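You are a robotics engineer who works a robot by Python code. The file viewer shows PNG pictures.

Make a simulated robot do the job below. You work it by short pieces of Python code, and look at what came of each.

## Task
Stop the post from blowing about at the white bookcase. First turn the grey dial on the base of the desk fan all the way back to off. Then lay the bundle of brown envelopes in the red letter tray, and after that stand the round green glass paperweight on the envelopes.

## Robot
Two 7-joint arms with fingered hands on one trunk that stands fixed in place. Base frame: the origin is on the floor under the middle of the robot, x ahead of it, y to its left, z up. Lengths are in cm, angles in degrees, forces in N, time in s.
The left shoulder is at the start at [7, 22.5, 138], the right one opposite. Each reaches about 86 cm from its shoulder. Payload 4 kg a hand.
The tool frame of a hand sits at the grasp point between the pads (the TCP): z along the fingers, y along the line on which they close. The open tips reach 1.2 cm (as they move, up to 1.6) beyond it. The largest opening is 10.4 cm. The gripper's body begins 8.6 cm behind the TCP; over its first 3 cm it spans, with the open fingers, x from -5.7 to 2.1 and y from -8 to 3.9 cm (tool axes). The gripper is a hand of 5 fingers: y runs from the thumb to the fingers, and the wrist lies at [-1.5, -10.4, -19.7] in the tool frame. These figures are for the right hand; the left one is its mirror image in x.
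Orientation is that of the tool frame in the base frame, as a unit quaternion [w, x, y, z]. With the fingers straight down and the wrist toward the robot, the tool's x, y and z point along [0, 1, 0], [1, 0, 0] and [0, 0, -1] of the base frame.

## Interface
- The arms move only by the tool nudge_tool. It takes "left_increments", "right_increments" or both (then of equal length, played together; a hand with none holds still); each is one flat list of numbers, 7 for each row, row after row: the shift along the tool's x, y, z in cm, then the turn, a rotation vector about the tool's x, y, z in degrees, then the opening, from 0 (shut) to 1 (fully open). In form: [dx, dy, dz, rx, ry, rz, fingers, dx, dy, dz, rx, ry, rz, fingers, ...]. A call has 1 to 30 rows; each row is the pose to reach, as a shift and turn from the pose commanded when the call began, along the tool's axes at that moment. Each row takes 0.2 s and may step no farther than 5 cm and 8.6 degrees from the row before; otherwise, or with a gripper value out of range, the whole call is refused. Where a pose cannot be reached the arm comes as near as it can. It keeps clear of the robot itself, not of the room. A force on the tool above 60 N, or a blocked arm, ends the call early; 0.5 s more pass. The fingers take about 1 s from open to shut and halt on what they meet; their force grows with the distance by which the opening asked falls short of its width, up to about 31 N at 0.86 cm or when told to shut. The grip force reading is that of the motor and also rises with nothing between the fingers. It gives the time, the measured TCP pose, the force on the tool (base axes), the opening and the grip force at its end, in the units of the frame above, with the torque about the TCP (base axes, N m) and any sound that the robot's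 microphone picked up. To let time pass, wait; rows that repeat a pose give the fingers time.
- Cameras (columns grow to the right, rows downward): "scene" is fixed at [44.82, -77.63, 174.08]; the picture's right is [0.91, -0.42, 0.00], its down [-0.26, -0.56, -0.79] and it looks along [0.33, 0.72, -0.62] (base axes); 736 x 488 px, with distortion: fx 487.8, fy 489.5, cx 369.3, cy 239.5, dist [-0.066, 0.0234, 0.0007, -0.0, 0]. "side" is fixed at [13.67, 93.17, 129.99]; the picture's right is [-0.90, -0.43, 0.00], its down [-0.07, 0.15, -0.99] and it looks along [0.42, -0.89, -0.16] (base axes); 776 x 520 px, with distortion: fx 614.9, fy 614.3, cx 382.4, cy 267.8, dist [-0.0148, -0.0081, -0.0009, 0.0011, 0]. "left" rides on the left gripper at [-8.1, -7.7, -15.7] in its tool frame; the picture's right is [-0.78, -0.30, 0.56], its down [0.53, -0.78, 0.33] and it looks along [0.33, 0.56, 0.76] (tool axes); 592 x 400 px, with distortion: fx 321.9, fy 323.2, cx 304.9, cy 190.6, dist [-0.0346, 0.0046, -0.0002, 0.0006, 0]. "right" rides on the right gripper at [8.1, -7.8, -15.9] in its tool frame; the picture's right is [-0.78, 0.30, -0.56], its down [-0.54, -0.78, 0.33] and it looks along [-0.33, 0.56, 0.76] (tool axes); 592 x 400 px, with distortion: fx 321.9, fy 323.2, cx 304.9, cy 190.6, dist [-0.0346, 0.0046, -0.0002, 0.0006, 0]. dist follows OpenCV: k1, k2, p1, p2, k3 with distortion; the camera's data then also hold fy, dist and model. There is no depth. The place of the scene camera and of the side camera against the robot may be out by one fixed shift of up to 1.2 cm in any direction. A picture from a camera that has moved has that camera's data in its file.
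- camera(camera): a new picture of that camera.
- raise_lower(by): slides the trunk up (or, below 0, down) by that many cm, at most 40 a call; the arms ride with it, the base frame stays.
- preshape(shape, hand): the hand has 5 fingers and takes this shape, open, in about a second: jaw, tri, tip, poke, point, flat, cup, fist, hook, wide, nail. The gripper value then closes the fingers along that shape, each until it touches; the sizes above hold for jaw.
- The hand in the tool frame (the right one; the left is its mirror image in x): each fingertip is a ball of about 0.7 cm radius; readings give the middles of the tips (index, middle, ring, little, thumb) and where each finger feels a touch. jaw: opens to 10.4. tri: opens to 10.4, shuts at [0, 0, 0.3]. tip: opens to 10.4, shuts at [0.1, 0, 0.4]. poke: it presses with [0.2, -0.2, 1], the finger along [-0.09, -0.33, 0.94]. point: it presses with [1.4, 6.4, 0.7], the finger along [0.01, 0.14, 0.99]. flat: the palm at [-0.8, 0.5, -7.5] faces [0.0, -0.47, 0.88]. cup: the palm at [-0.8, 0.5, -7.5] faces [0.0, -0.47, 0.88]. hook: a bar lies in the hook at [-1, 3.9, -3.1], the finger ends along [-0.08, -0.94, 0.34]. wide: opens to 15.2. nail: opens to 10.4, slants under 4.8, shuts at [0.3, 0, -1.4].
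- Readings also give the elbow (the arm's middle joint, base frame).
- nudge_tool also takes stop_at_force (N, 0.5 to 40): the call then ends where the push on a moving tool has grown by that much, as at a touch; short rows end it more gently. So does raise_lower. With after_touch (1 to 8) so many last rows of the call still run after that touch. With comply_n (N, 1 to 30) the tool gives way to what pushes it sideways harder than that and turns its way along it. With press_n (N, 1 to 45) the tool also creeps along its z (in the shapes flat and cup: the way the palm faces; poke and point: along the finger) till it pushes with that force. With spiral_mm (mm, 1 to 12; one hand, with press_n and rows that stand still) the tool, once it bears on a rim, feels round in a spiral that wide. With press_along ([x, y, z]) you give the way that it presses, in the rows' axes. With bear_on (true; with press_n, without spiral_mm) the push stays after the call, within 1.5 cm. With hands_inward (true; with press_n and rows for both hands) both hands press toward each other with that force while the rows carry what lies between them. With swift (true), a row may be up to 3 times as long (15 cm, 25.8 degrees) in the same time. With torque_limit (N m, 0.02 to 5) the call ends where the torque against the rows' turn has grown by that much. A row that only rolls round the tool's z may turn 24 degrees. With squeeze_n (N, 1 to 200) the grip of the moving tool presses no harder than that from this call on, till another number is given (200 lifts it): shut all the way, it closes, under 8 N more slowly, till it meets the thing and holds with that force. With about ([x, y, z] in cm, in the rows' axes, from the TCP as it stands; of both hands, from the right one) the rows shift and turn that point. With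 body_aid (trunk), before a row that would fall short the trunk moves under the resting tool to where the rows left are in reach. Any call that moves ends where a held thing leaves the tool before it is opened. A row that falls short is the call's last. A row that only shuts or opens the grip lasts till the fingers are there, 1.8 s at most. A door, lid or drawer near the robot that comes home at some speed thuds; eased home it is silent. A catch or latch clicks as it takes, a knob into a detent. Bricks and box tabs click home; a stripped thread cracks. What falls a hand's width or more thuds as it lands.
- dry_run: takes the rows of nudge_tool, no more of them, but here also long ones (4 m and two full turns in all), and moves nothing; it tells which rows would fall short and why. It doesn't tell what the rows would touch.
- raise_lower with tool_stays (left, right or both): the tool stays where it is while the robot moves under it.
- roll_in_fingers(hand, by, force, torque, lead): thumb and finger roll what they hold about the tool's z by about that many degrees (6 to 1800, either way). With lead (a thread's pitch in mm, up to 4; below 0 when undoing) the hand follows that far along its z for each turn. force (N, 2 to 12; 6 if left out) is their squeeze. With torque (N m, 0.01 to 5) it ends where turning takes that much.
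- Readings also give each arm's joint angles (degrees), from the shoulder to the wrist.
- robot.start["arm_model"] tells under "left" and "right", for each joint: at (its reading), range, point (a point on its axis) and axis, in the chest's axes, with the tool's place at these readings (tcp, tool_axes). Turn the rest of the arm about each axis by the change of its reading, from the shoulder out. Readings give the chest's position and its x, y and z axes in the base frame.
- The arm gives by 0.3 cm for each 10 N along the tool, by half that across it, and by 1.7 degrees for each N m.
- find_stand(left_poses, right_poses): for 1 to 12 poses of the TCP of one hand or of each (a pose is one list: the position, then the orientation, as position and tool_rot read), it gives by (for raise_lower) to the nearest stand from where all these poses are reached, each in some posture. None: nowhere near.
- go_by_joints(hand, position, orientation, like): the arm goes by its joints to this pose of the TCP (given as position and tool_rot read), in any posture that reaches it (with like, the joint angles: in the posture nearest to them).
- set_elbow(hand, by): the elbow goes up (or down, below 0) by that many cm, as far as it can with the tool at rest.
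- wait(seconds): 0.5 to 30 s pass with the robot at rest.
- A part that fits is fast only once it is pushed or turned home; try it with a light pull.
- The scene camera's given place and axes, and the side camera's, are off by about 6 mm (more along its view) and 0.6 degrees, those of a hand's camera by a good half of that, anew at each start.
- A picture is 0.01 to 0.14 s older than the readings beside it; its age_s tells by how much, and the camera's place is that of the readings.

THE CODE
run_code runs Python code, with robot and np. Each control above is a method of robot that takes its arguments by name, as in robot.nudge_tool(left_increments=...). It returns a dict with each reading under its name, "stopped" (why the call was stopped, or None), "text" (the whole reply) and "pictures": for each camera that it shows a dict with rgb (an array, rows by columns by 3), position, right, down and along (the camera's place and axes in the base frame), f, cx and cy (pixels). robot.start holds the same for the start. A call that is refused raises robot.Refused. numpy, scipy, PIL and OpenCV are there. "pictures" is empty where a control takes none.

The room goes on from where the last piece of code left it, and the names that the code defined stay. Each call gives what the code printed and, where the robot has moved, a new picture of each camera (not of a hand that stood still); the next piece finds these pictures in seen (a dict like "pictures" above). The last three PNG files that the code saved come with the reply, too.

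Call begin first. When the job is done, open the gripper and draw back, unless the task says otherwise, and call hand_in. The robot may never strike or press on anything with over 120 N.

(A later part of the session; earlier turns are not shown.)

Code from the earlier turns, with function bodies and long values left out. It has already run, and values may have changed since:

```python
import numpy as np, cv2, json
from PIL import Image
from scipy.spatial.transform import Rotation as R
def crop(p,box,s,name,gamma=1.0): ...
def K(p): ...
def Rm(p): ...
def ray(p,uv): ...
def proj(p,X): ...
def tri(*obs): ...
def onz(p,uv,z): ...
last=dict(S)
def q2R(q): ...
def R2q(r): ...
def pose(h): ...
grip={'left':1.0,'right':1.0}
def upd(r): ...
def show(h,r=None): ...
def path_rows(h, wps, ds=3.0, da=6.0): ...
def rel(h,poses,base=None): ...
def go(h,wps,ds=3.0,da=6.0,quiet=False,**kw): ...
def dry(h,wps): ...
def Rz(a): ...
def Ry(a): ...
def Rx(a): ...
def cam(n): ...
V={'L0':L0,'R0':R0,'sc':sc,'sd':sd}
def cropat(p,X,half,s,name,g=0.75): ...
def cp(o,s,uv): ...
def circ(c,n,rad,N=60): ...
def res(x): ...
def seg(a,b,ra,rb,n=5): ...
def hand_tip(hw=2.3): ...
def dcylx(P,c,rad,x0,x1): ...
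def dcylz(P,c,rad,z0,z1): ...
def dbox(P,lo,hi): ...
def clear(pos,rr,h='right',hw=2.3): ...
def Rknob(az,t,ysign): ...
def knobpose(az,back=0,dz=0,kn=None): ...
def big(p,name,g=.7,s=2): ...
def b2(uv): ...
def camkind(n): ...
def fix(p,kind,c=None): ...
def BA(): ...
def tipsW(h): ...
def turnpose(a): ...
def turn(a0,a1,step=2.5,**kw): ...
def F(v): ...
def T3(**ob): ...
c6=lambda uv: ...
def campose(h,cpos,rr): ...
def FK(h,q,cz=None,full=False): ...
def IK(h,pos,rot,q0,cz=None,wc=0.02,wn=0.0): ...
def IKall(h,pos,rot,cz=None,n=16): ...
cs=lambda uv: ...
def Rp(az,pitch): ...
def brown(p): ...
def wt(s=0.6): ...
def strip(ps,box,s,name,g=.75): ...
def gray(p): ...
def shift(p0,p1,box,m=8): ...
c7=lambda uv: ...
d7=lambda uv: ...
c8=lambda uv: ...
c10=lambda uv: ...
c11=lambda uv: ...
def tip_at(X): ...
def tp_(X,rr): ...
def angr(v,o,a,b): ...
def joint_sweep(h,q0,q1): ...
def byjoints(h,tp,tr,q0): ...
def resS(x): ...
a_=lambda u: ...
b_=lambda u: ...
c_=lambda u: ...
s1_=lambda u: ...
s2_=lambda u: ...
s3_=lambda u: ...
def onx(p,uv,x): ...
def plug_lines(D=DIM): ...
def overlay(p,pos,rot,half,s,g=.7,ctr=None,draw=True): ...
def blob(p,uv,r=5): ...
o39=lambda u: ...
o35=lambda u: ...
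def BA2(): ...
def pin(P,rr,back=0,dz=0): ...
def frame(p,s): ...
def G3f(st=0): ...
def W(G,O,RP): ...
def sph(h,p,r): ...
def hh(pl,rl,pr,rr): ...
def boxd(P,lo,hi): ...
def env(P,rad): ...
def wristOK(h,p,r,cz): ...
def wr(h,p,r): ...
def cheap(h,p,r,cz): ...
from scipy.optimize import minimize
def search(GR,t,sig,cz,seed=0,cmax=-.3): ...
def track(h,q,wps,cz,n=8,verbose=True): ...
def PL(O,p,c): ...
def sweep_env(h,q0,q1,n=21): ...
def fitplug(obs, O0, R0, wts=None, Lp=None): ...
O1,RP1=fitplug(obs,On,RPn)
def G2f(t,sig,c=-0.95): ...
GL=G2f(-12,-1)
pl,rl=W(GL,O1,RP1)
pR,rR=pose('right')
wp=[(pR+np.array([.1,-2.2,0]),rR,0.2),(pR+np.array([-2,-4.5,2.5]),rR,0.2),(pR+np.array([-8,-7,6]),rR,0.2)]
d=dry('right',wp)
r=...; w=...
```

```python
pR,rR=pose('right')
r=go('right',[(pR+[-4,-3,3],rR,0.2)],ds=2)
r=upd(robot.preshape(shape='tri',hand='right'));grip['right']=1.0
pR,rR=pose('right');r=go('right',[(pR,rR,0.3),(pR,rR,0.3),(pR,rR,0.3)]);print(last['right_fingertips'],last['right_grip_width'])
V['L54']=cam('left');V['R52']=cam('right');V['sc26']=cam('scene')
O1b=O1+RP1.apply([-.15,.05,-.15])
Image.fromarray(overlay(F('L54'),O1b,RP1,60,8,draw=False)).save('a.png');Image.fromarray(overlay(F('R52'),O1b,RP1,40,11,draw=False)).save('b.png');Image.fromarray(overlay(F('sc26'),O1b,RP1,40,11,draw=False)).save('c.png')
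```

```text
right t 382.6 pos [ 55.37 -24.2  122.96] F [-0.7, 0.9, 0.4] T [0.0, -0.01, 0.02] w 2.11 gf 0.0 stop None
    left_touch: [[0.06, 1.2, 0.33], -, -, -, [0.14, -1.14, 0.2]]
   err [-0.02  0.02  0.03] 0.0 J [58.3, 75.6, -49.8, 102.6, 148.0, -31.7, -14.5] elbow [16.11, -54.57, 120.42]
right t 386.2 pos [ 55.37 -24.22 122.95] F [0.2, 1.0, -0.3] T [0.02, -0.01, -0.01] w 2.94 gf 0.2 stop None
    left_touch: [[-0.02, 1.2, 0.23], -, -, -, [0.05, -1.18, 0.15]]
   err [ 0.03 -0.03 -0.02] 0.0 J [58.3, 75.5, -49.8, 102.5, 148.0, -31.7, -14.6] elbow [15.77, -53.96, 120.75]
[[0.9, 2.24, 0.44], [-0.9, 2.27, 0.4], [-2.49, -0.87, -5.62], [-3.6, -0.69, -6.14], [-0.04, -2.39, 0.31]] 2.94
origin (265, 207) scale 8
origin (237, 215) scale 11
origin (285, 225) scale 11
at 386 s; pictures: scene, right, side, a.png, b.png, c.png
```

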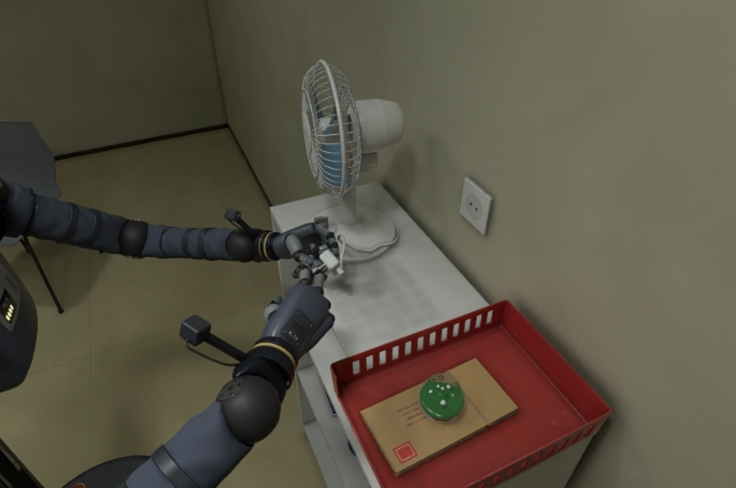

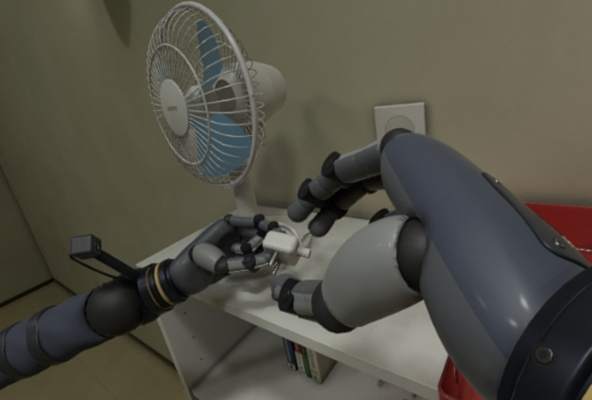

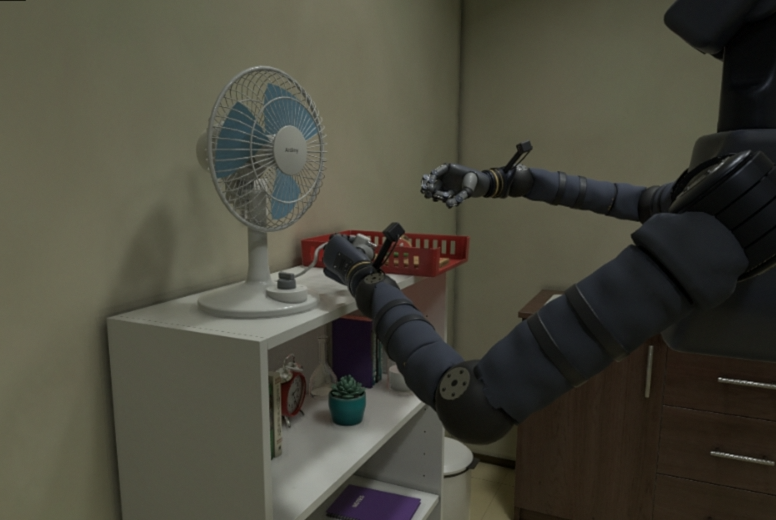

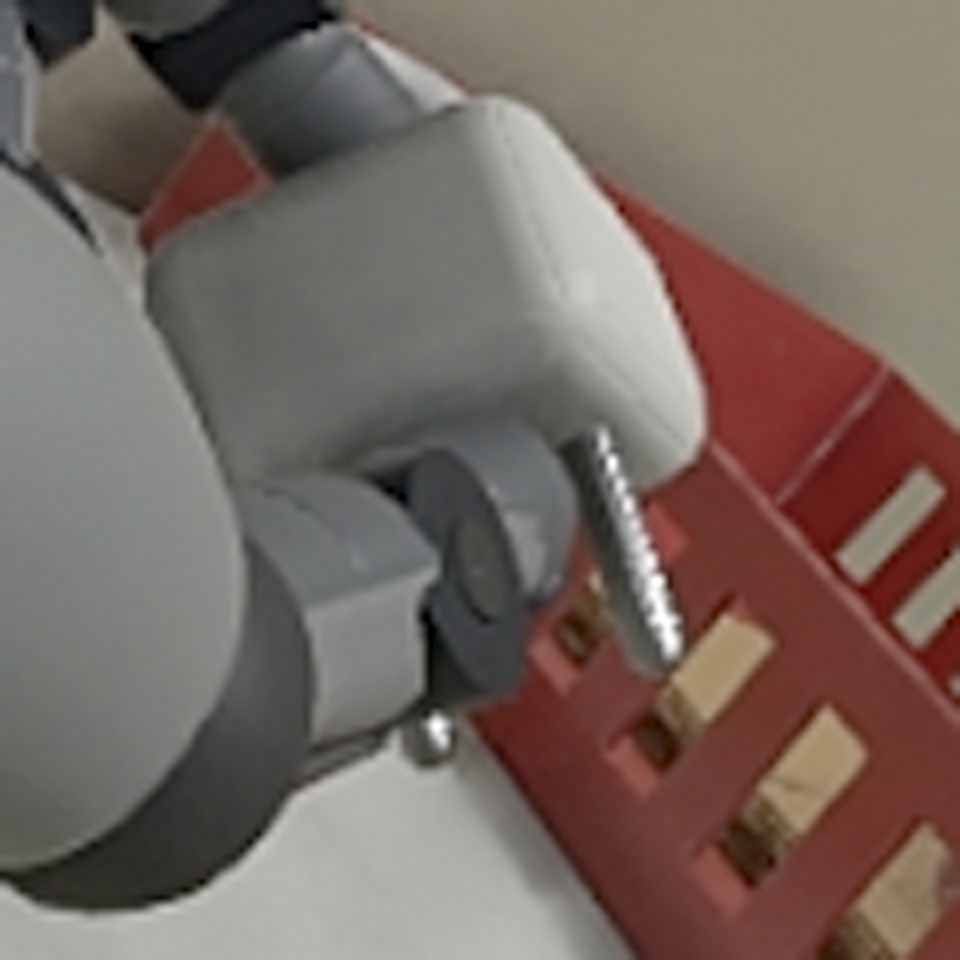

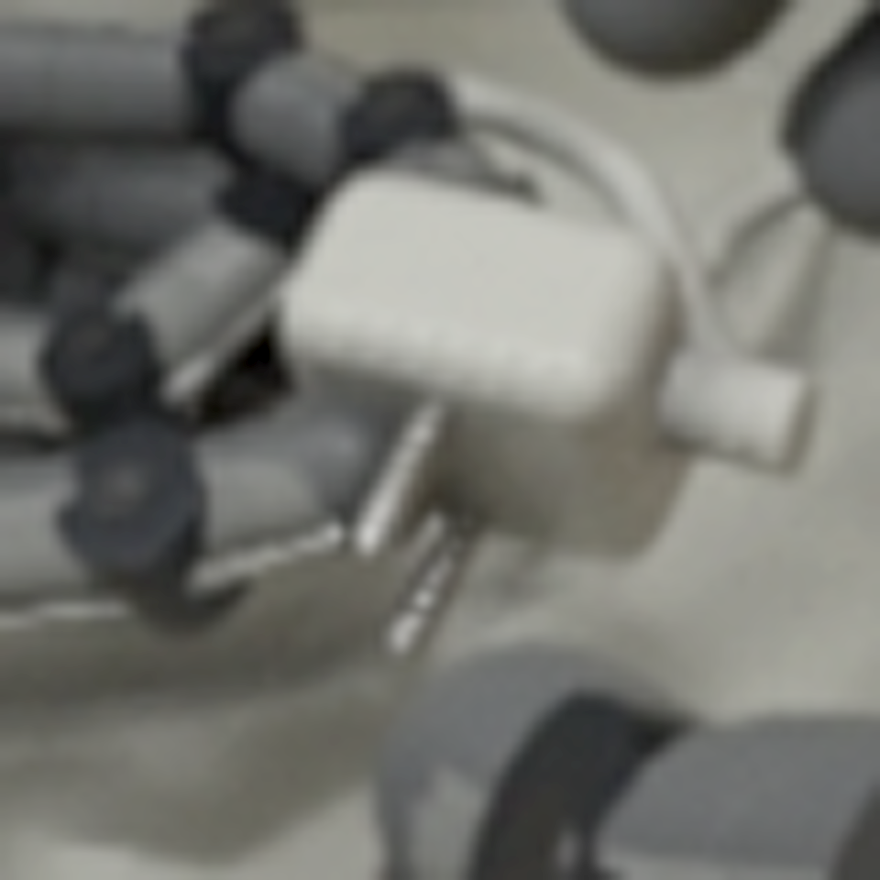

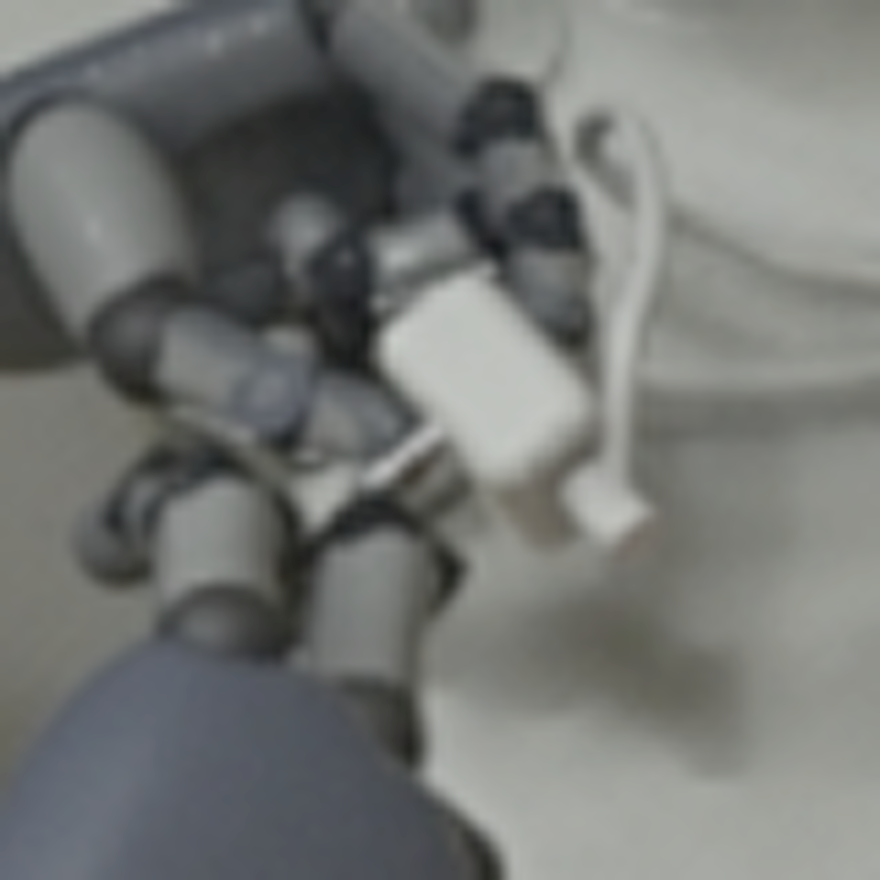

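```python
pL,rL=pose('left')
G2=(RP1.inv().apply(pL-O1b),RP1.inv()*rL);print(G2[0].round(2),G2[1].as_matrix().round(2))
def G3f(st=10,pc=-1.35,cc=0.1):
    r=R.from_rotvec([0,0,np.radians(st)])*R.from_matrix(np.array([[0,0,1.],[0,-1,0],[1,0,0]]).T)
    return np.array([pc,0,cc])-r.apply([0,-.05,.37]),r
G3=G3f();print(hh(*G2,*G3))
cz=last['chest position'][2]
def H2cost(x,ret=False):
    O_=x[:3];RP_=R.from_rotvec(x[3:])
    pr,rr_=W(G3,O_,RP_);Lr,ar,er=cheap('right',pr,rr_,cz);pl,rl=W(G2,O_,RP_);Ll,al,el=cheap('left',pl,rl,cz)
    er=min(er,env(*sph('right',pr-rr_.apply([0,0,6]),rr_)).min())
    rel_=O_+RP_.apply([-1.3,0,2.8]);cl=np.linalg.norm(rel_-[88,3,106])
    c=(ar/60)**4+(al/60)**4+max(0,Lr-58)**2*.1+max(0,Ll-57)**2*.1+max(0,4-er)**2*.3+max(0,4-el)**2*.3+max(0,cl-29)**2*.3+max(0,42-Lr)**2*.02+max(0,RP_.apply([0,0,1])[2]+.4)**2*8+max(0,rel_[1]+12)**2
    return (Lr,ar,er,Ll,al,el,cl) if ret else c
O_,R_=PL([66,-11,117],[.6,.75,.25],[.72,-.48,-.45]);x0=np.r_[O_,R_.as_rotvec()]
s=minimize(H2cost,x0,method='Nelder-Mead',options=dict(maxfev=1500,initial_simplex=np.vstack([x0,x0+np.diag([2,2,2,.3,.3,.3])])))
H2=(s.x[:3],R.from_rotvec(s.x[3:]));print(s.fun,H2[0].round(1),H2[1].as_matrix().round(2),np.round(H2cost(s.x,True),1))
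def GLpose(O_,R_): return W(G2,O_,R_)
# left path: first swing c to its final direction, then roll about c
c1=RP1.apply([0,0,1]);c2=H2[1].apply([0,0,1]);ax=np.cross(c1,c2);Rs=R.from_rotvec(ax/np.linalg.norm(ax)*np.arccos(c1@c2))*RP1
roll=(Rs.inv()*H2[1]).as_rotvec();print('roll',np.degrees(roll).round())
for sgn in (1,-1):
    ang=np.degrees(roll[2])%360;ang=ang if sgn>0 else ang-360
    print('ang',ang)
    wps=[GLpose(O1b+(H2[0]-O1b)*min(1,f*2+.3),R.from_rotvec(ax/np.linalg.norm(ax)*np.arccos(c1@c2)*min(1,f*2+.2))*RP1*Rz(ang*f)) for f in (.15,.3,.5,.75,1)]
    track('left',last['left_joint angles'],wps,cz,n=4)
print('right');o=IKall('right',*W(G3,*H2),n=12)
```

```text
[-1.26  0.06 -1.  ] [[-0.   -1.   -0.  ]
 [ 0.98 -0.   -0.21]
 [ 0.21 -0.    0.98]]
(np.float64(-0.0817438958318486), (np.int64(0), np.int64(4)))
2.2674351166955637 [ 63.4  -9.3 115.6] [[ 0.71 -0.27  0.65]
 [ 0.46 -0.53 -0.72]
 [ 0.53  0.81 -0.25]] [40.4 52.4  3.6 51.6 65.4  6.8 29.2]
roll [  -0.    0. -174.]
ang 185.8299550813733
    left [ 44.  14. -47.  83.  25.   8.  59.] margin 37 err 0.0 elbow [ 30.  29. 102.]
    left [ 55.  22. -60.  83.  28.  18.  41.] margin 45 err 0.0 elbow [ 33.  33. 107.]
    left [ 68.  25. -71.  80.  -3.  26.  50.] margin 48 err 0.0 elbow [ 36.  35. 113.]
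    left [ 78.  22. -70.  76. -47.  45.  58.] margin 45 err 0.0 elbow [ 38.  33. 118.]
    left [ 88.  19. -77.  80. -75.  56.  52.] margin 42 err 0.0 elbow [ 39.  32. 124.]
    worst [35.01  0.  ] env -0.8
ang -174.1700449186267
    left [ 35.   2. -38.  99.  -9. -41. 120.] margin 25 err 0.0 elbow [27. 23. 98.]
    left [ 38.  -4. -39. 103. -14. -71. 140.] margin 19 err 0.0 elbow [ 29.  19. 100.]
    left [ 45. -13. -34.  98.  -6. -95. 161.] margin 10 err 0.0 elbow [ 31.  14. 103.]
    left [  49.  -23.  -11.   90.    9. -108.  172.] margin 0 err 3.0 elbow [ 31.   9. 106.]
    left [110. -23. 147.  33. -92. -91. 170.] margin 0 err 8.47 elbow [ 36.  11. 134.]
    worst [0.   9.45] env -0.3
right
   [ 45.  48. -60. 109. -44. -12. -61.] 0.0 margin 35 elbow [ 24. -46. 108.]
   [  18.   19.  -15.  109. -117.   29.  -17.] 0.0 margin 35 elbow [ 19. -32.  95.]
   [ 49.  50. -66. 109. 129.  15. 129.] 0.0 margin 35 elbow [ 25. -46. 110.]
at 386 s; pictures: none, as the robot has not moved
```

```python
def cyl(P,c,r,top): return np.hypot(np.maximum(0,np.linalg.norm(P[:,:2]-c,axis=1)-r),np.maximum(0,P[:,2]-top))
def env(P,rad):
    n=np.array([np.cos(np.radians(-13)),np.sin(np.radians(-13)),0]);d=P-[75.3,6.3,131.3];ax=d@n;ra=np.linalg.norm(d-np.outer(ax,n),axis=1)
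    cage=np.hypot(np.maximum(0,np.abs(ax)-4.5),np.maximum(0,ra-13.5))
    base=np.minimum(np.minimum(cyl(P,[78.5,5.6],10.7,107.8),cyl(P,[71.25,7.1],3.8,111.5)),cyl(P,[78.5,5.6],2.5,125))
    o=np.array([cage,boxd(P,[63.85,-55,0],[94,25,104.85]),boxd(P,[58.9,-55.4,104],[92.6,-30.6,111.3]),np.linalg.norm(P-[72.3,-42.4,110.2],axis=1)-3.6,base])-rad
    return o.min(1)
H2=(np.array([64.2,-10.3,116.]),H2[1])
ang=185.83;fs=np.linspace(0,1,13)[1:]
PLs=[(O1b+(H2[0]-O1b)*min(1,f*2+.2),R.from_rotvec(ax/np.linalg.norm(ax)*np.arccos(c1@c2)*min(1,f*2.5))*RP1*Rz(ang*f)) for f in fs]
wps=[GLpose(*x) for x in PLs]
for (p_,r_),x in zip(wps,PLs): print(env(*sph('left',p_,r_)).round(1),round(hh(p_,r_,*pose('right'))[0],1),x[1].apply([1,0,0]).round(2))
d=dry('left',[(p_,r_,0.) for p_,r_ in wps])
```

```text
[ 3.2  4.2 19.9 28.9  3.9] 16.5 [-0.78 -0.15 -0.6 ]
[ 4.   4.9 20.1 29.2  4.7] 16.2 [-0.6  -0.09 -0.8 ]
[ 3.   5.3 20.3 29.5  5. ] 15.5 [-0.39  0.02 -0.92]
[ 2.6  6.1 20.5 29.5  5.9] 14.7 [-0.17  0.18 -0.97]
[ 3.1  7.5 20.3 29.5  7. ] 13.6 [ 0.03  0.35 -0.93]
[ 3.7  8.4 19.9 29.2  7. ] 12.9 [ 0.23  0.5  -0.83]
[ 4.8 10.2 19.5 29.   7.4] 12.5 [ 0.42  0.61 -0.67]
[ 5.7 10.5 19.3 28.9  8.8] 12.4 [ 0.57  0.68 -0.46]
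[ 6.3 10.3 19.1 28.8  9.7] 12.6 [ 0.68  0.7  -0.22]
[ 6.1 10.5 19.  28.8  9.1] 12.8 [0.75 0.66 0.04]
[ 6.   9.9 19.1 28.9  9.2] 12.0 [0.76 0.58 0.3 ]
[ 6.2  9.3 19.3 29.1 10.1] 11.8 [0.71 0.46 0.53]
left hand would fall short: row 12 (row 12: the arm would meet the robot's body; short by 0.1 cm and 65.0 degrees; another posture of the arm reaches the last pose; with body_aid the robot looks for a place from which the rows are in reach)
left fingertips at the last pose, as now bent (base frame): [[61.6, -11.0, 114.7], [58.6, -7.0, 118.8], [58.0, -7.7, 120.5], [57.6, -8.1, 121.6], [63.9, -9.5, 116.5]]
at 386 s; pictures: scene, side
```

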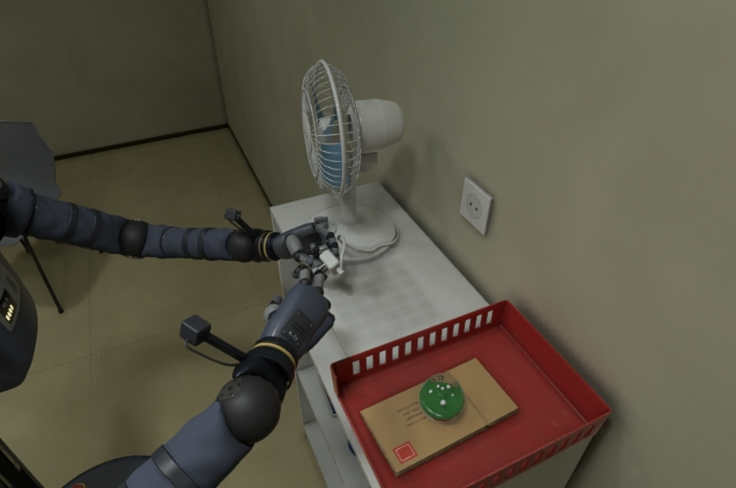

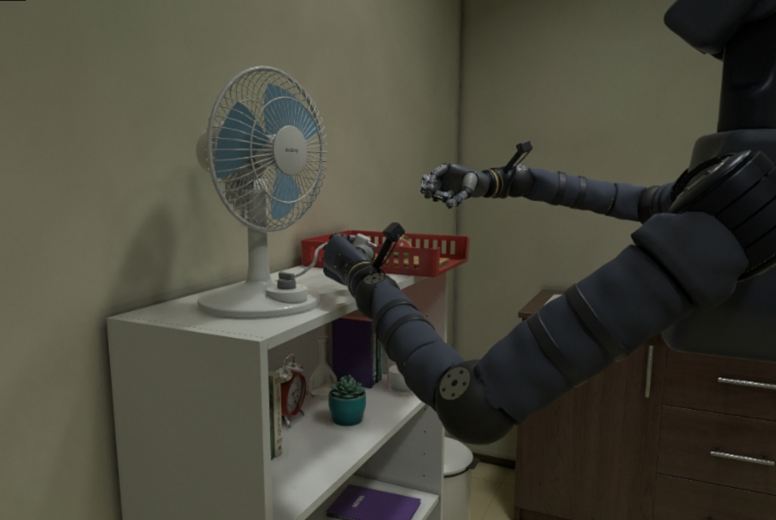

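```python
W1=[(p_,r_,0.) for p_,r_ in wps]
r=go('left',W1[:6],ds=1.0,da=4.5,squeeze_n=16)
V['L55']=cam('left');V['R53']=cam('right')
big(V['R53'],'a.png')
d=dry('left',W1[6:])
```

```text
left t 391.3 pos [ 63.22 -10.06 117.27] F [-0.2, -0.1, -0.9] T [0.01, -0.03, 0.04] w 2.24 gf 16.1 stop None
    left_touch: [[0.01, 1.24, 0.34], -, -, -, [-0.03, -1.18, 0.23]]
   err [-0.09  0.12 -0.06] 0.4 J [50.3, 10.2, -35.6, 77.7, -62.7, 40.3, 86.8] elbow [33.17, 26.99, 104.91]
every row is in reach
left fingertips at the last pose, as now bent (base frame): [[61.7, -11.1, 114.7], [58.6, -7.2, 118.8], [58.1, -7.8, 120.5], [57.6, -8.3, 121.6], [64.1, -9.6, 116.5]]
at 392 s; pictures: scene, left, side, a.png
```

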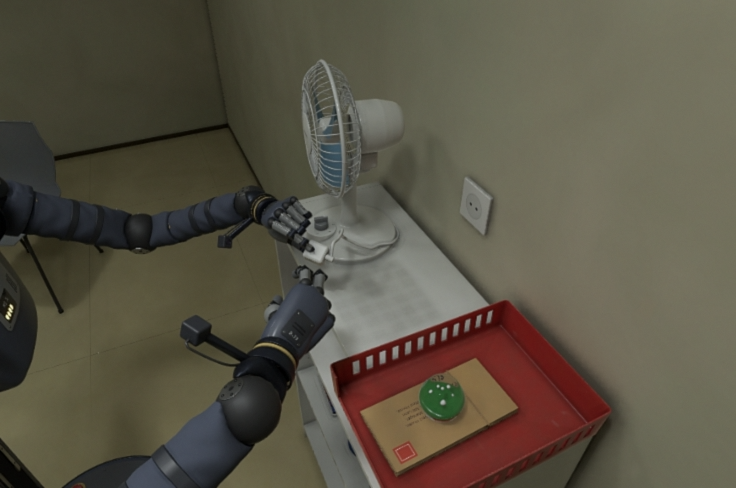

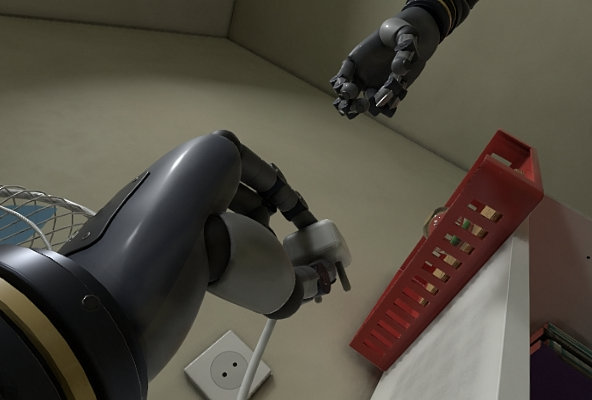

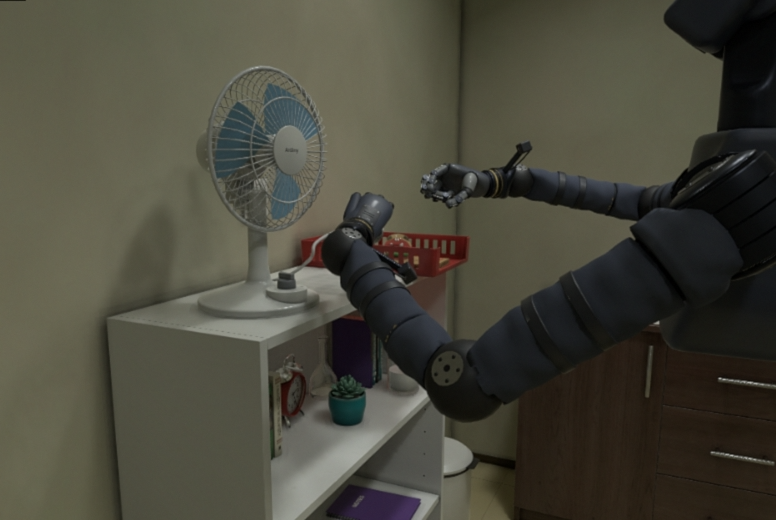

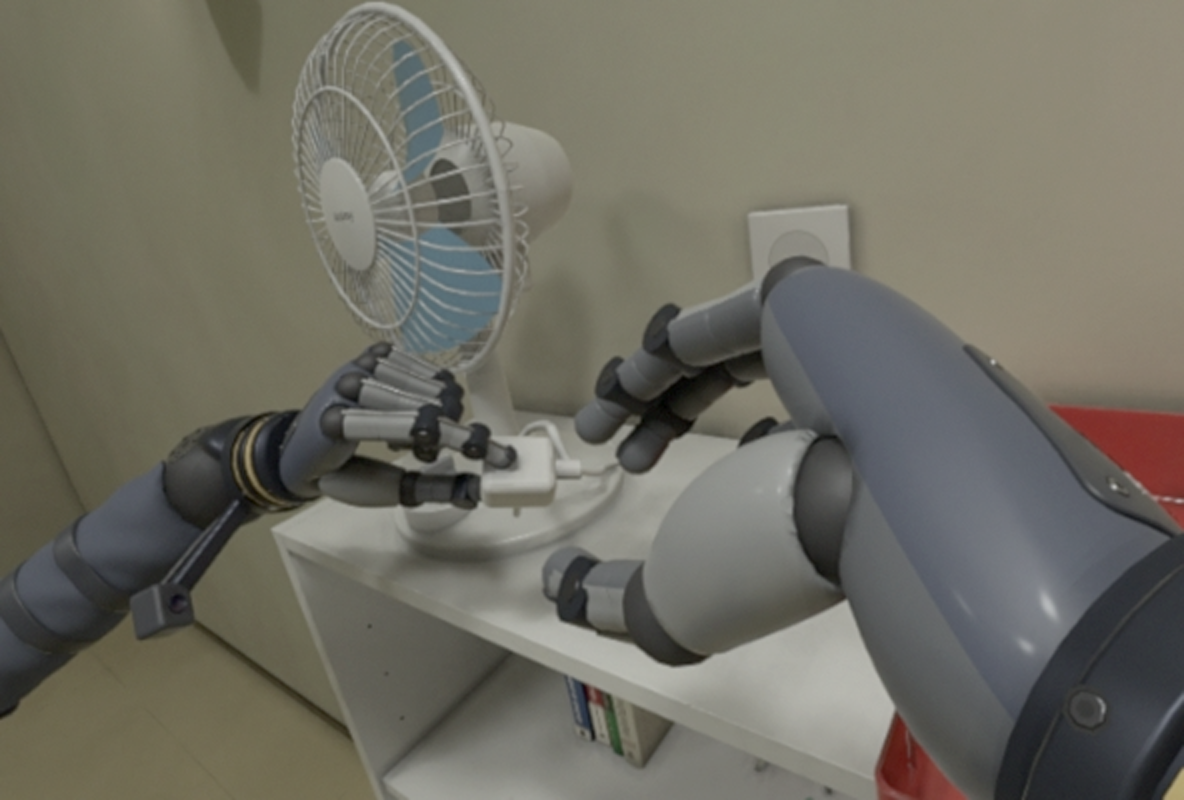

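```python
r=go('left',W1[6:],ds=1.0,da=4.5,squeeze_n=16)
V['L56']=cam('left');V['R54']=cam('right')
big(V['R54'],'a.png')
pL,rL=pose('left');RP2=rL*G2[1].inv();O2=pL-RP2.apply(G2[0]);print(O2,RP2.as_matrix().round(2))
pr,rr3=W(G3,O2,RP2);pre=pr-rr3.apply([0,0,9])
print('right pre',pre);o=IKall('right',pre,rr3,n=14)
for q,e,m in o:
    print(q.round());sweep_env('right',last['right_joint angles'],q)
    track('right',q,[(pr,rr3),(np.array([69,-19,121.]),Rknob(20,95,1)*Rz(-30)),(np.array([72,-20,123.]),Rknob(5,90,1)),(np.array([90,-16.5,122.]),Rknob(-10,90,1))],last['chest position'][2],n=5)
```

```text
left t 396.9 pos [ 62.63 -10.26 115.69] F [-1.1, 0.4, -1.0] T [0.0, 0.02, 0.0] w 2.25 gf 15.4 stop None
    left_touch: [[0.06, 1.14, 0.31], -, -, -, [0.0, -1.21, 0.36]]
   err [-0.01 -0.08  0.06] 0.4 J [77.4, 12.7, -58.5, 77.3, -90.8, 68.8, 53.3] elbow [38.96, 28.11, 118.55]
[ 64.19096114 -10.3650452  116.05650005] [[ 0.71 -0.26  0.65]
 [ 0.46 -0.52 -0.71]
 [ 0.53  0.81 -0.25]]
right pre [ 57.18507973 -14.43914964 109.06776572]
   [ 13.  45. -32. 113. -58.   2. -62.] 0.0 margin 31 elbow [ 14. -45. 102.]
   [ 36.  58. -64. 113. -88. -18. -20.] 0.0 margin 31 elbow [ 19. -49. 110.]
   [ 57.  60. -90. 113. -83. -30. -18.] 0.01 margin 31 elbow [ 22. -50. 115.]
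[ 13.  45. -32. 113. -58.   2. -62.]
[[ 55. -24. 123.  11.  43.]
 [ 60. -25. 112.   3.  43.]
 [ 64. -26. 108.   1.  44.]
 [ 65. -25. 108.   1.  44.]
 [ 62. -20. 110.   3.  42.]
 [ 57. -14. 109.   5.  39.]] min env 0.4
    right [ 44.  48. -58. 108. -45.  -9. -60.] margin 36 err 0.0 elbow [ 24. -46. 109.]
    right [ 81.  57. -75.  92. -53.  27.  19.] margin 52 err 0.0 elbow [ 26. -49. 122.]
    right [ 73.  54. -66.  92. -66.  12.  57.] margin 52 err 0.0 elbow [ 27. -48. 119.]
    right [ 80.  17. -60.  38. -65.  13.  38.] margin 36 err 0.0 elbow [ 39. -30. 120.]
    worst [31.86  0.  ] env -0.0
[ 36.  58. -64. 113. -88. -18. -20.]
[[ 55. -24. 123.  11.  43.]
 [ 59. -27. 110.   2.  43.]
 [ 62. -31. 104.  -1.  44.]
 [ 65. -30. 104.  -1.  44.]
 [ 63. -24. 108.   0.  42.]
 [ 57. -14. 109.   5.  39.]] min env -1.3
    right [ 47.  50. -63. 108. -53. -11. -50.] margin 36 err 0.0 elbow [ 24. -47. 110.]
    right [ 80.  57. -74.  92. -53.  28.  20.] margin 52 err 0.0 elbow [ 26. -49. 122.]
    right [ 73.  54. -66.  92. -66.  12.  57.] margin 52 err 0.0 elbow [ 27. -48. 119.]
    right [ 80.  17. -60.  38. -65.  13.  38.] margin 36 err 0.0 elbow [ 39. -30. 120.]
    worst [31.85  0.  ] env -0.0
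[ 57.  60. -90. 113. -83. -30. -18.]
[[ 55. -24. 123.  11.  43.]
 [ 58. -27. 108.   1.  43.]
 [ 61. -31. 101.  -1.  43.]
 [ 64. -32. 102.  -1.  44.]
 [ 64. -26. 106.  -1.  42.]
 [ 57. -14. 109.   5.  39.]] min env -1.3
    right [ 48.  50. -64. 108. -54. -12. -48.] margin 36 err 0.0 elbow [ 24. -47. 110.]
    right [ 80.  57. -74.  92. -54.  28.  20.] margin 52 err 0.0 elbow [ 26. -49. 122.]
    right [ 73.  54. -66.  92. -66.  12.  57.] margin 52 err 0.0 elbow [ 27. -48. 119.]
    right [ 80.  17. -60.  38. -65.  13.  38.] margin 36 err 0.0 elbow [ 39. -30. 120.]
    worst [31.85  0.  ] env -0.0
at 397 s; pictures: scene, left, side, a.png
```

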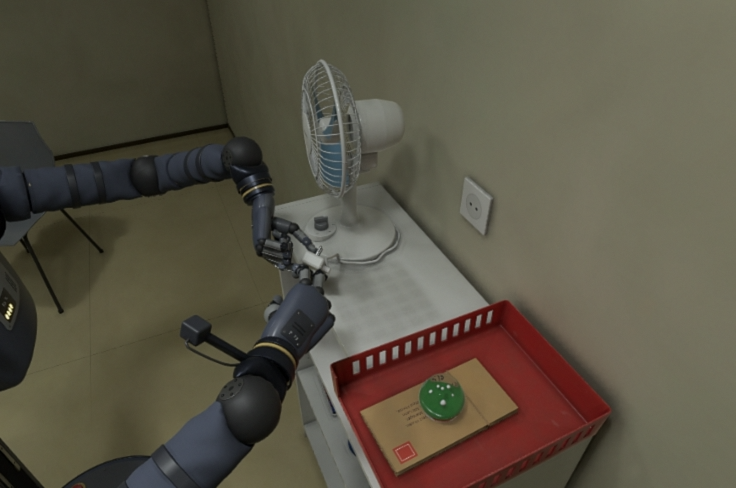

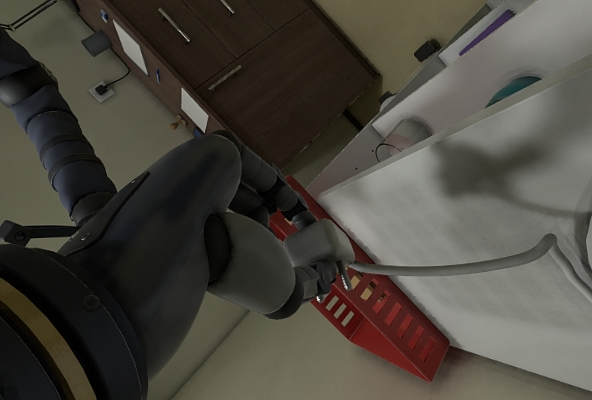

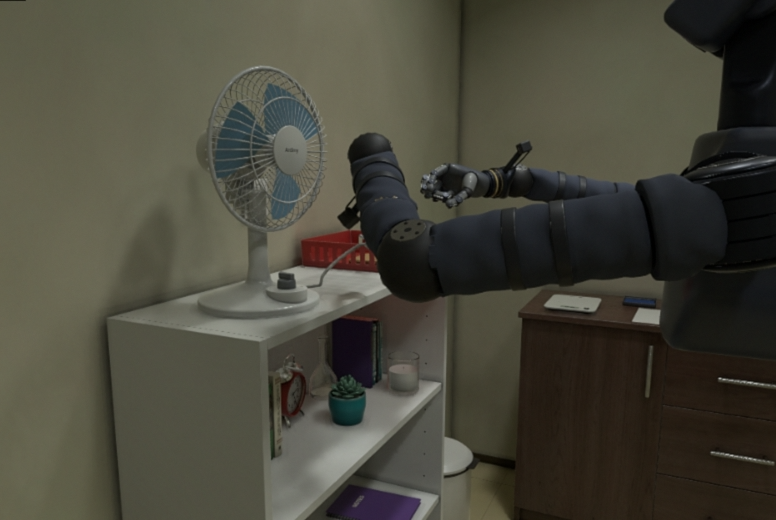

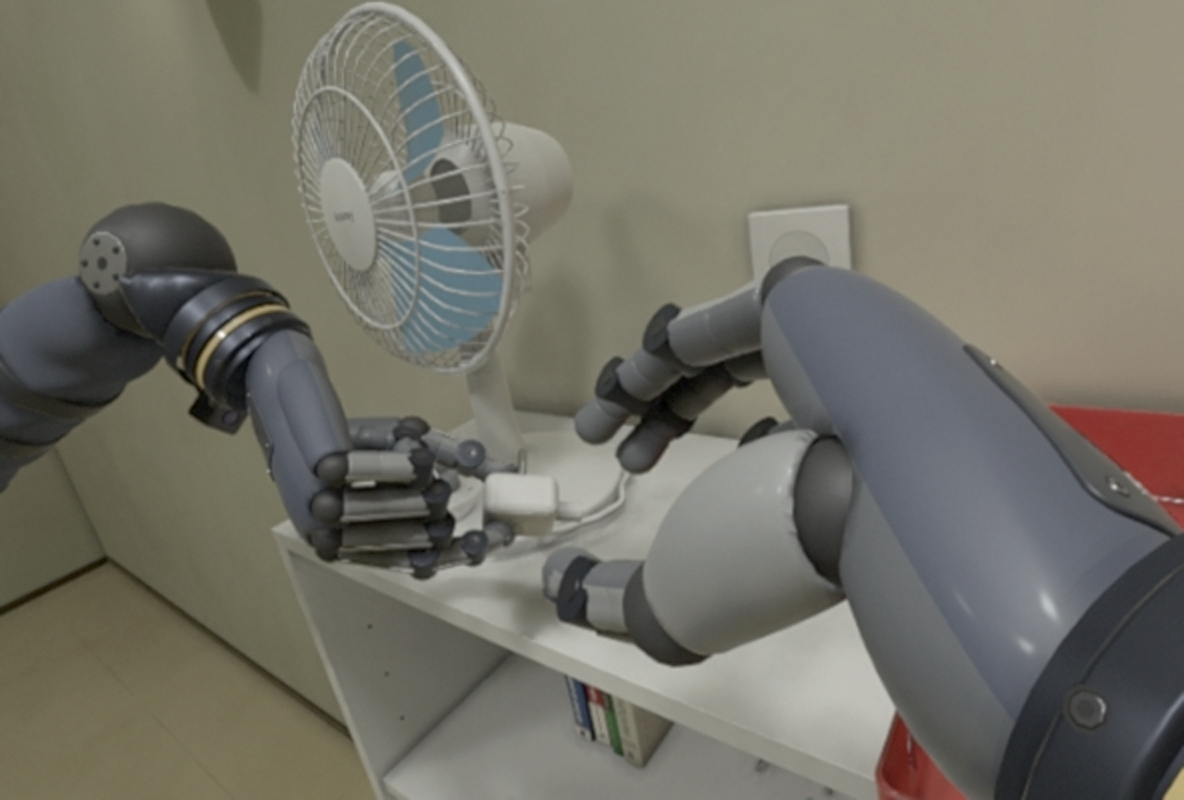

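```python
pR,rR=pose('right')
wp=[(np.array([46,-28,130.]),rR,0.3)]
d=dry('right',wp)
if 'every row' in d['text']: r=go('right',wp,ds=2.5)
for tp in ([49,-22,120.],[50,-20,116.],[52,-24,124.]):
    q,e,m=IK('right',np.array(tp),rr3,np.array([13,45,-32,113,-58,2,-62.]));print(tp,q.round(),round(e,2),round(m));sweep_env('right',last['right_joint angles'],q)
```

```text
every row is in reach
right fingertips at the last pose, as now bent (base frame): [[47.5, -26.8, 131.7], [48.4, -27.7, 130.4], [45.8, -34.1, 130.5], [46.3, -35.1, 130.0], [43.9, -28.0, 128.8]]
right t 398.5 pos [ 45.98 -27.85 130.05] F [-0.3, -0.1, 1.1] T [0.04, 0.0, -0.02] w 2.94 gf 0.0 stop None
    left_touch: [[0.04, 1.15, 0.32], -, -, -, [-0.02, -1.26, 0.28]]
   err [-0.02  0.15  0.05] 0.2 J [57.4, 96.3, -43.7, 113.3, 164.7, -35.8, -16.7] elbow [6.22, -55.61, 126.61]
[49, -22, 120.0] [-11.  69.  -0. 134. -47.  -0. -52.] 0.0 10
[[ 46. -28. 130.  21.  33.]
 [ 51. -29. 119.  10.  34.]
 [ 55. -30. 115.   5.  36.]
 [ 57. -30. 117.   5.  36.]
 [ 54. -26. 120.   9.  34.]
 [ 49. -22. 120.  13.  31.]] min env 3.9
[50, -20, 116.0] [ -4.  63. -13. 131. -52.  -1. -55.] 0.0 13
[[ 46. -28. 130.  21.  33.]
 [ 51. -29. 118.   9.  35.]
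 [ 56. -30. 113.   3.  36.]
 [ 58. -29. 114.   2.  37.]
 [ 55. -25. 116.   7.  35.]
 [ 50. -20. 116.  13.  32.]] min env 1.5
[52, -24, 124.0] [  0.  75.  -4. 129. -40.   2. -49.] 0.0 15
[[ 46. -28. 130.  21.  33.]
 [ 51. -30. 121.  11.  34.]
 [ 56. -33. 118.   6.  36.]
 [ 58. -32. 121.   9.  37.]
 [ 56. -29. 124.  10.  36.]
 [ 52. -24. 124.  11.  34.]] min env 6.5
at 399 s; pictures: scene, right, side
```

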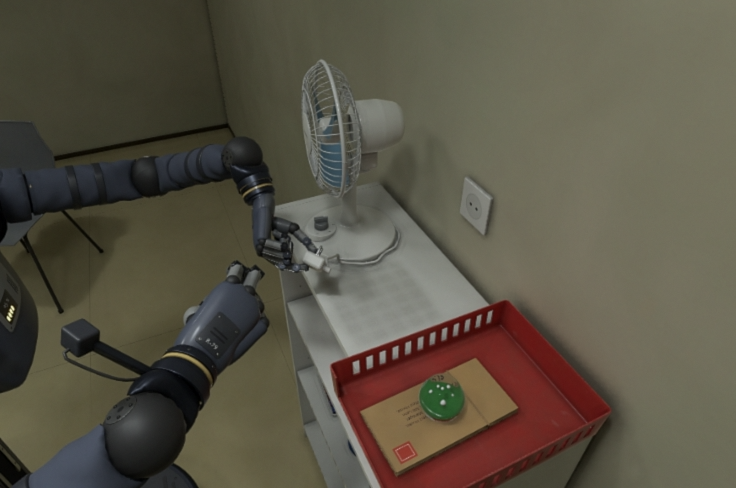

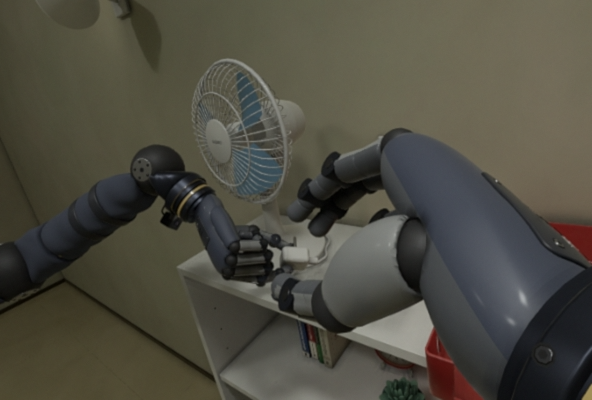

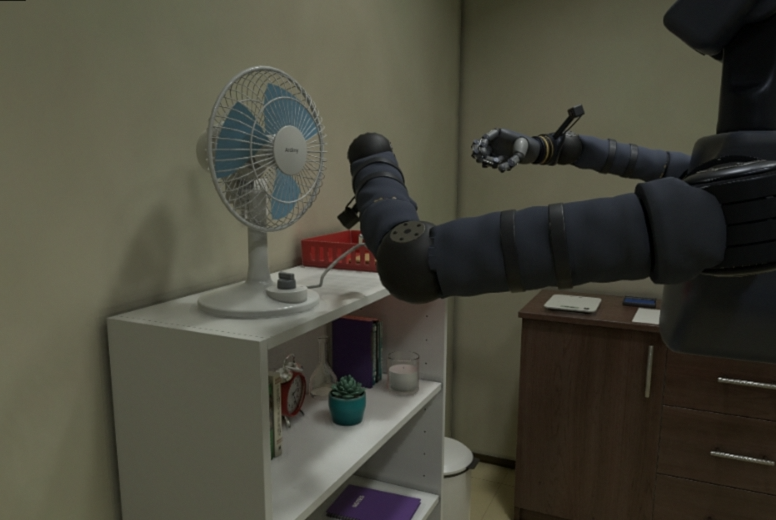

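```python
tp=[51,-24,131.]
q,e,m=IK('right',np.array(tp),rr3,np.array([13,60,-10,125,-50,2,-55.]));print(q.round(),round(e,2),round(m));sweep_env('right',last['right_joint angles'],q)
ok=byjoints('right',tp,rr3,q)
print(pose('left')[0],last['left_grip_width'],last['chest position'])
pL,rL=pose('left');RP2=rL*G2[1].inv();O2=pL-RP2.apply(G2[0]);pr,rr3=W(G3,O2,RP2)
pre=pr-RP2.apply([7,0,-1.5])
wp=[(np.array([53,-20,118.]),rr3,0.42),(pre,rr3,0.42)]
for p_,r_,g in wp: print(env(*sph('right',p_,r_)).round(1),hh(pL,rL,p_,r_))
d=dry('right',wp)
```

```text
[ -4.  87.   9. 132. -17.  -1. -58.] 0.0 12
[[ 46. -28. 130.  21.  33.]
 [ 50. -30. 123.  13.  33.]
 [ 54. -33. 121.  10.  35.]
 [ 56. -33. 125.  13.  35.]
 [ 55. -30. 129.  15.  34.]
 [ 51. -24. 131.  16.  33.]] min env 9.7
like [ -4.  87.   9. 132. -17.  -1. -58.] 0.0 12
sweep min [ 46. -34. 121.] max [ 56. -24. 131.]
refused it found no way there; nothing moved
[ 62.55 -10.25 115.61] 2.25 [0.12, -0.1, 124.26]
[21.4 12.7 10.9 21.7 24.8] (np.float64(7.910116642620722), (np.int64(10), np.int64(0)))
[18.5  4.4  5.2 18.4 16.3] (np.float64(4.370967612236448), (np.int64(1), np.int64(0)))
right hand would fall short: row 1, 2 (row 1: joint 3, 5 at its end (1 is at the shoulder); short by 12.5 cm and 114.0 degrees; another posture of the arm reaches the last pose; with body_aid the robot looks for a place from which the rows are in reach)
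right fingertips at the last pose, as now bent (base frame): [[60.7, -14.7, 109.3], [59.5, -13.4, 109.8], [53.3, -16.3, 108.4], [52.2, -15.7, 108.3], [58.2, -16.9, 112.8]]
at 399 s; pictures: scene, side
```

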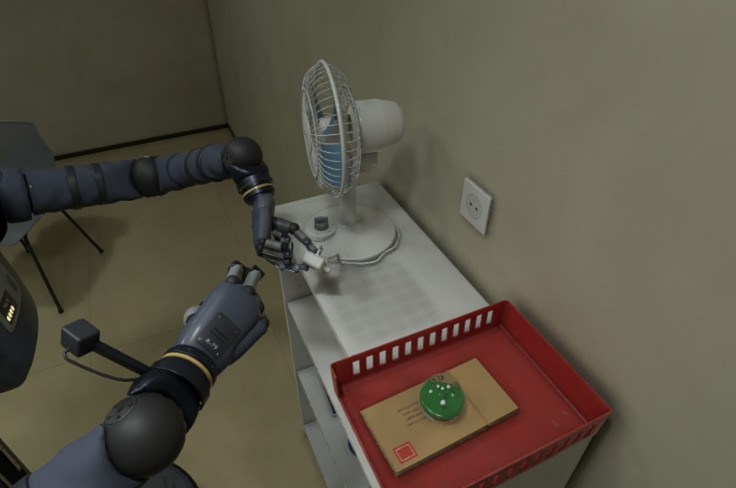

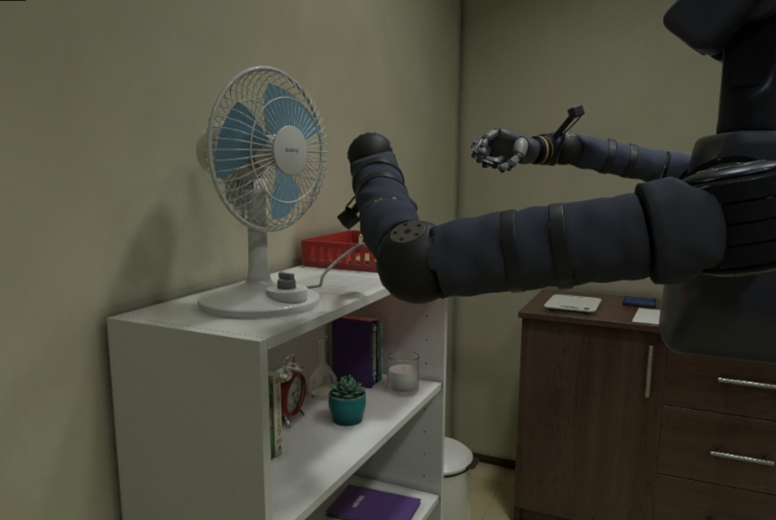

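```python
for tp,tr in (([52,-24,127.],Rknob(30,80,1)),([52,-24,124.],Rknob(35,100,1)),([50,-24,122.],rr3)):
    print(tp);o=IKall('right',tp,tr,n=10)
    for q,e,m in o:
        if -100<q[4]<40: sweep_env('right',last['right_joint angles'],q)
```

```text
[52, -24, 127.0]
   [ 150.    2.  142.  110.  -92. -104.  137.] 0.0 margin 5 elbow [ 25. -25. 152.]
   [  36.   55.    1.  110.  119.  -67. -116.] 0.01 margin 34 elbow [ 20. -50. 110.]
   [ -11.  134.   -7.  110. -131.  -57.  155.] 0.0 margin 13 elbow [ 13. -46. 146.]
[[ 46. -28. 130.  21.  33.]
 [ 37. -27. 154.  40.  19.]
 [ 13. -47. 171.  33.  -1.]
 [  4. -78. 149.  32.  -7.]
 [ 41. -70. 124.  22.  21.]
 [ 52. -24. 127.  17.  41.]] min env 12.2
[52, -24, 124.0]
   [  27.   27.   20.  108.  113.  -82. -135.] 0.0 margin 33 elbow [ 22. -38.  99.]
   [ 36.  78. -34. 108.  -2.  48.  -5.] 0.0 margin 36 elbow [ 13. -55. 119.]
   [ 49.  81. -49. 108.   3.  48. -10.] 0.0 margin 36 elbow [ 13. -55. 121.]
   [ 23.  38.  13. 108. -57.  71.  39.] 0.01 margin 36 elbow [ 19. -43. 101.]
   [ 20.  64.  -6. 108. -27.  52.  16.] 0.0 margin 36 elbow [ 14. -52. 111.]
[[ 46. -28. 130.  21.  33.]
 [ 54. -33. 126.  14.  36.]
 [ 59. -37. 128.  15.  38.]
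 [ 59. -35. 131.  17.  40.]
 [ 56. -30. 131.  14.  41.]
 [ 52. -24. 124.  11.  42.]] min env 11.4
[[ 46. -28. 130.  21.  33.]
 [ 54. -33. 126.  14.  36.]
 [ 59. -37. 127.  14.  38.]
 [ 59. -36. 130.  16.  40.]
 [ 57. -30. 130.  14.  41.]
 [ 52. -24. 124.  11.  42.]] min env 11.4
[[ 46. -28. 130.  21.  33.]
 [ 56. -30. 132.  19.  37.]
 [ 58. -30. 141.  22.  40.]
 [ 52. -28. 145.  20.  41.]
 [ 48. -24. 139.  16.  41.]
 [ 52. -24. 124.  11.  42.]] min env 11.4
[[ 46. -28. 130.  21.  33.]
 [ 55. -32. 128.  16.  37.]
 [ 59. -34. 132.  18.  40.]
 [ 58. -32. 136.  19.  41.]
 [ 54. -27. 134.  14.  42.]
 [ 52. -24. 124.  11.  42.]] min env 11.4
[50, -24, 122.0]
   [  48.   90.  -65.  132.   86.   18. -172.] 0.03 margin 0 elbow [  9. -56. 124.]
   [-13.  71.   6. 132. -45.   3. -49.] 0.0 margin 12 elbow [  7. -54. 113.]
   [-13.  72.   6. 132. -27.   3. -66.] 0.0 margin 12 elbow [  7. -54. 114.]
   [ 17.  91. -34. 132. -94. -19.   8.] 0.0 margin 12 elbow [  9. -56. 124.]
   [-19.  84.   5. 132. -99. -12.  10.] 0.0 margin 12 elbow [  8. -55. 121.]
[[ 46. -28. 130.  21.  33.]
 [ 51. -29. 120.  11.  34.]
 [ 56. -31. 117.   6.  36.]
 [ 57. -31. 120.   8.  36.]
 [ 55. -28. 122.  10.  35.]
 [ 50. -24. 122.  12.  32.]] min env 5.7
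[[ 46. -28. 130.  21.  33.]
 [ 51. -29. 120.  11.  34.]
 [ 55. -31. 117.   6.  36.]
 [ 57. -31. 119.   7.  36.]
 [ 55. -28. 122.  10.  35.]
 [ 50. -24. 122.  12.  32.]] min env 5.5
[[ 46. -28. 130.  21.  33.]
 [ 50. -33. 117.   9.  34.]
 [ 54. -40. 114.   4.  36.]
 [ 57. -41. 117.   5.  35.]
 [ 56. -34. 122.   7.  34.]
 [ 50. -24. 122.  12.  32.]] min env 3.3
[[ 46. -28. 130.  21.  33.]
 [ 51. -32. 118.   9.  35.]
 [ 55. -38. 115.   4.  36.]
 [ 58. -38. 119.   7.  36.]
 [ 55. -32. 123.   8.  34.]
 [ 50. -24. 122.  12.  32.]] min env 3.9
at 399 s; pictures: none, as the robot has not moved
```

```python
ok=byjoints('right',[52,-24,124.],Rknob(35,100,1),[36,78,-34,108,-2,48,-5])
print(pose('left')[0],last['left_grip_width'],last['chest position'])
pL,rL=pose('left');RP2=rL*G2[1].inv();O2=pL-RP2.apply(G2[0]);pr,rr3=W(G3,O2,RP2)
pre=pr-RP2.apply([7,0,-1.5])
wp=[(np.array([53,-20,116.]),rr3,0.42),(pre,rr3,0.42)]
if ok:
    track('right',last['right_joint angles'],[(a,b) for a,b,g in wp],None)
    print([round(hh(pL,rL,a,b)[0],1) for a,b,g in path_rows('right',wp,2,8)])
    d=dry('right',wp)
```

```text
like [ 36.  78. -34. 108.  -2.  48.  -5.] 0.0 36
sweep min [ 46. -37. 124.] max [ 60. -24. 132.]
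right t 402.7 pos [ 52.01 -24.01 124.  ] F [1.2, -0.1, -1.0] T [-0.02, -0.03, 0.0] w 2.94 gf 0.0 stop None
    left_touch: [[-0.04, 1.18, 0.32], -, -, -, [0.0, -1.19, 0.34]]
[35.5, 78.5, -33.0, 107.9, -2.2, 48.1, -5.8] [12.8, -54.6, 119.17]
[ 62.5  -10.23 115.58] 2.25 [-0.0, -0.06, 124.44]
    right [  6.  62. -21. 126. -37.  -0. -69.] margin 18 err 0.0 elbow [ 11. -51. 109.]
    right [ 20.  48. -36. 112. -53.   1. -62.] margin 32 err 0.0 elbow [ 16. -46. 104.]
    worst [18.12  0.  ] env 4.4
[np.float64(11.4), np.float64(10.8), np.float64(10.3), np.float64(9.8), np.float64(9.4), np.float64(9.1), np.float64(8.9), np.float64(8.7), np.float64(8.7), np.float64(8.5), np.float64(7.7), np.float64(6.4), np.float64(5.3), np.float64(4.6), np.float64(4.4)]
every row is in reach
right fingertips at the last pose, as now bent (base frame): [[60.6, -14.6, 109.2], [59.4, -13.4, 109.7], [53.3, -16.2, 108.3], [52.2, -15.7, 108.2], [58.2, -16.8, 112.7]]
at 403 s; pictures: scene, right, side
```

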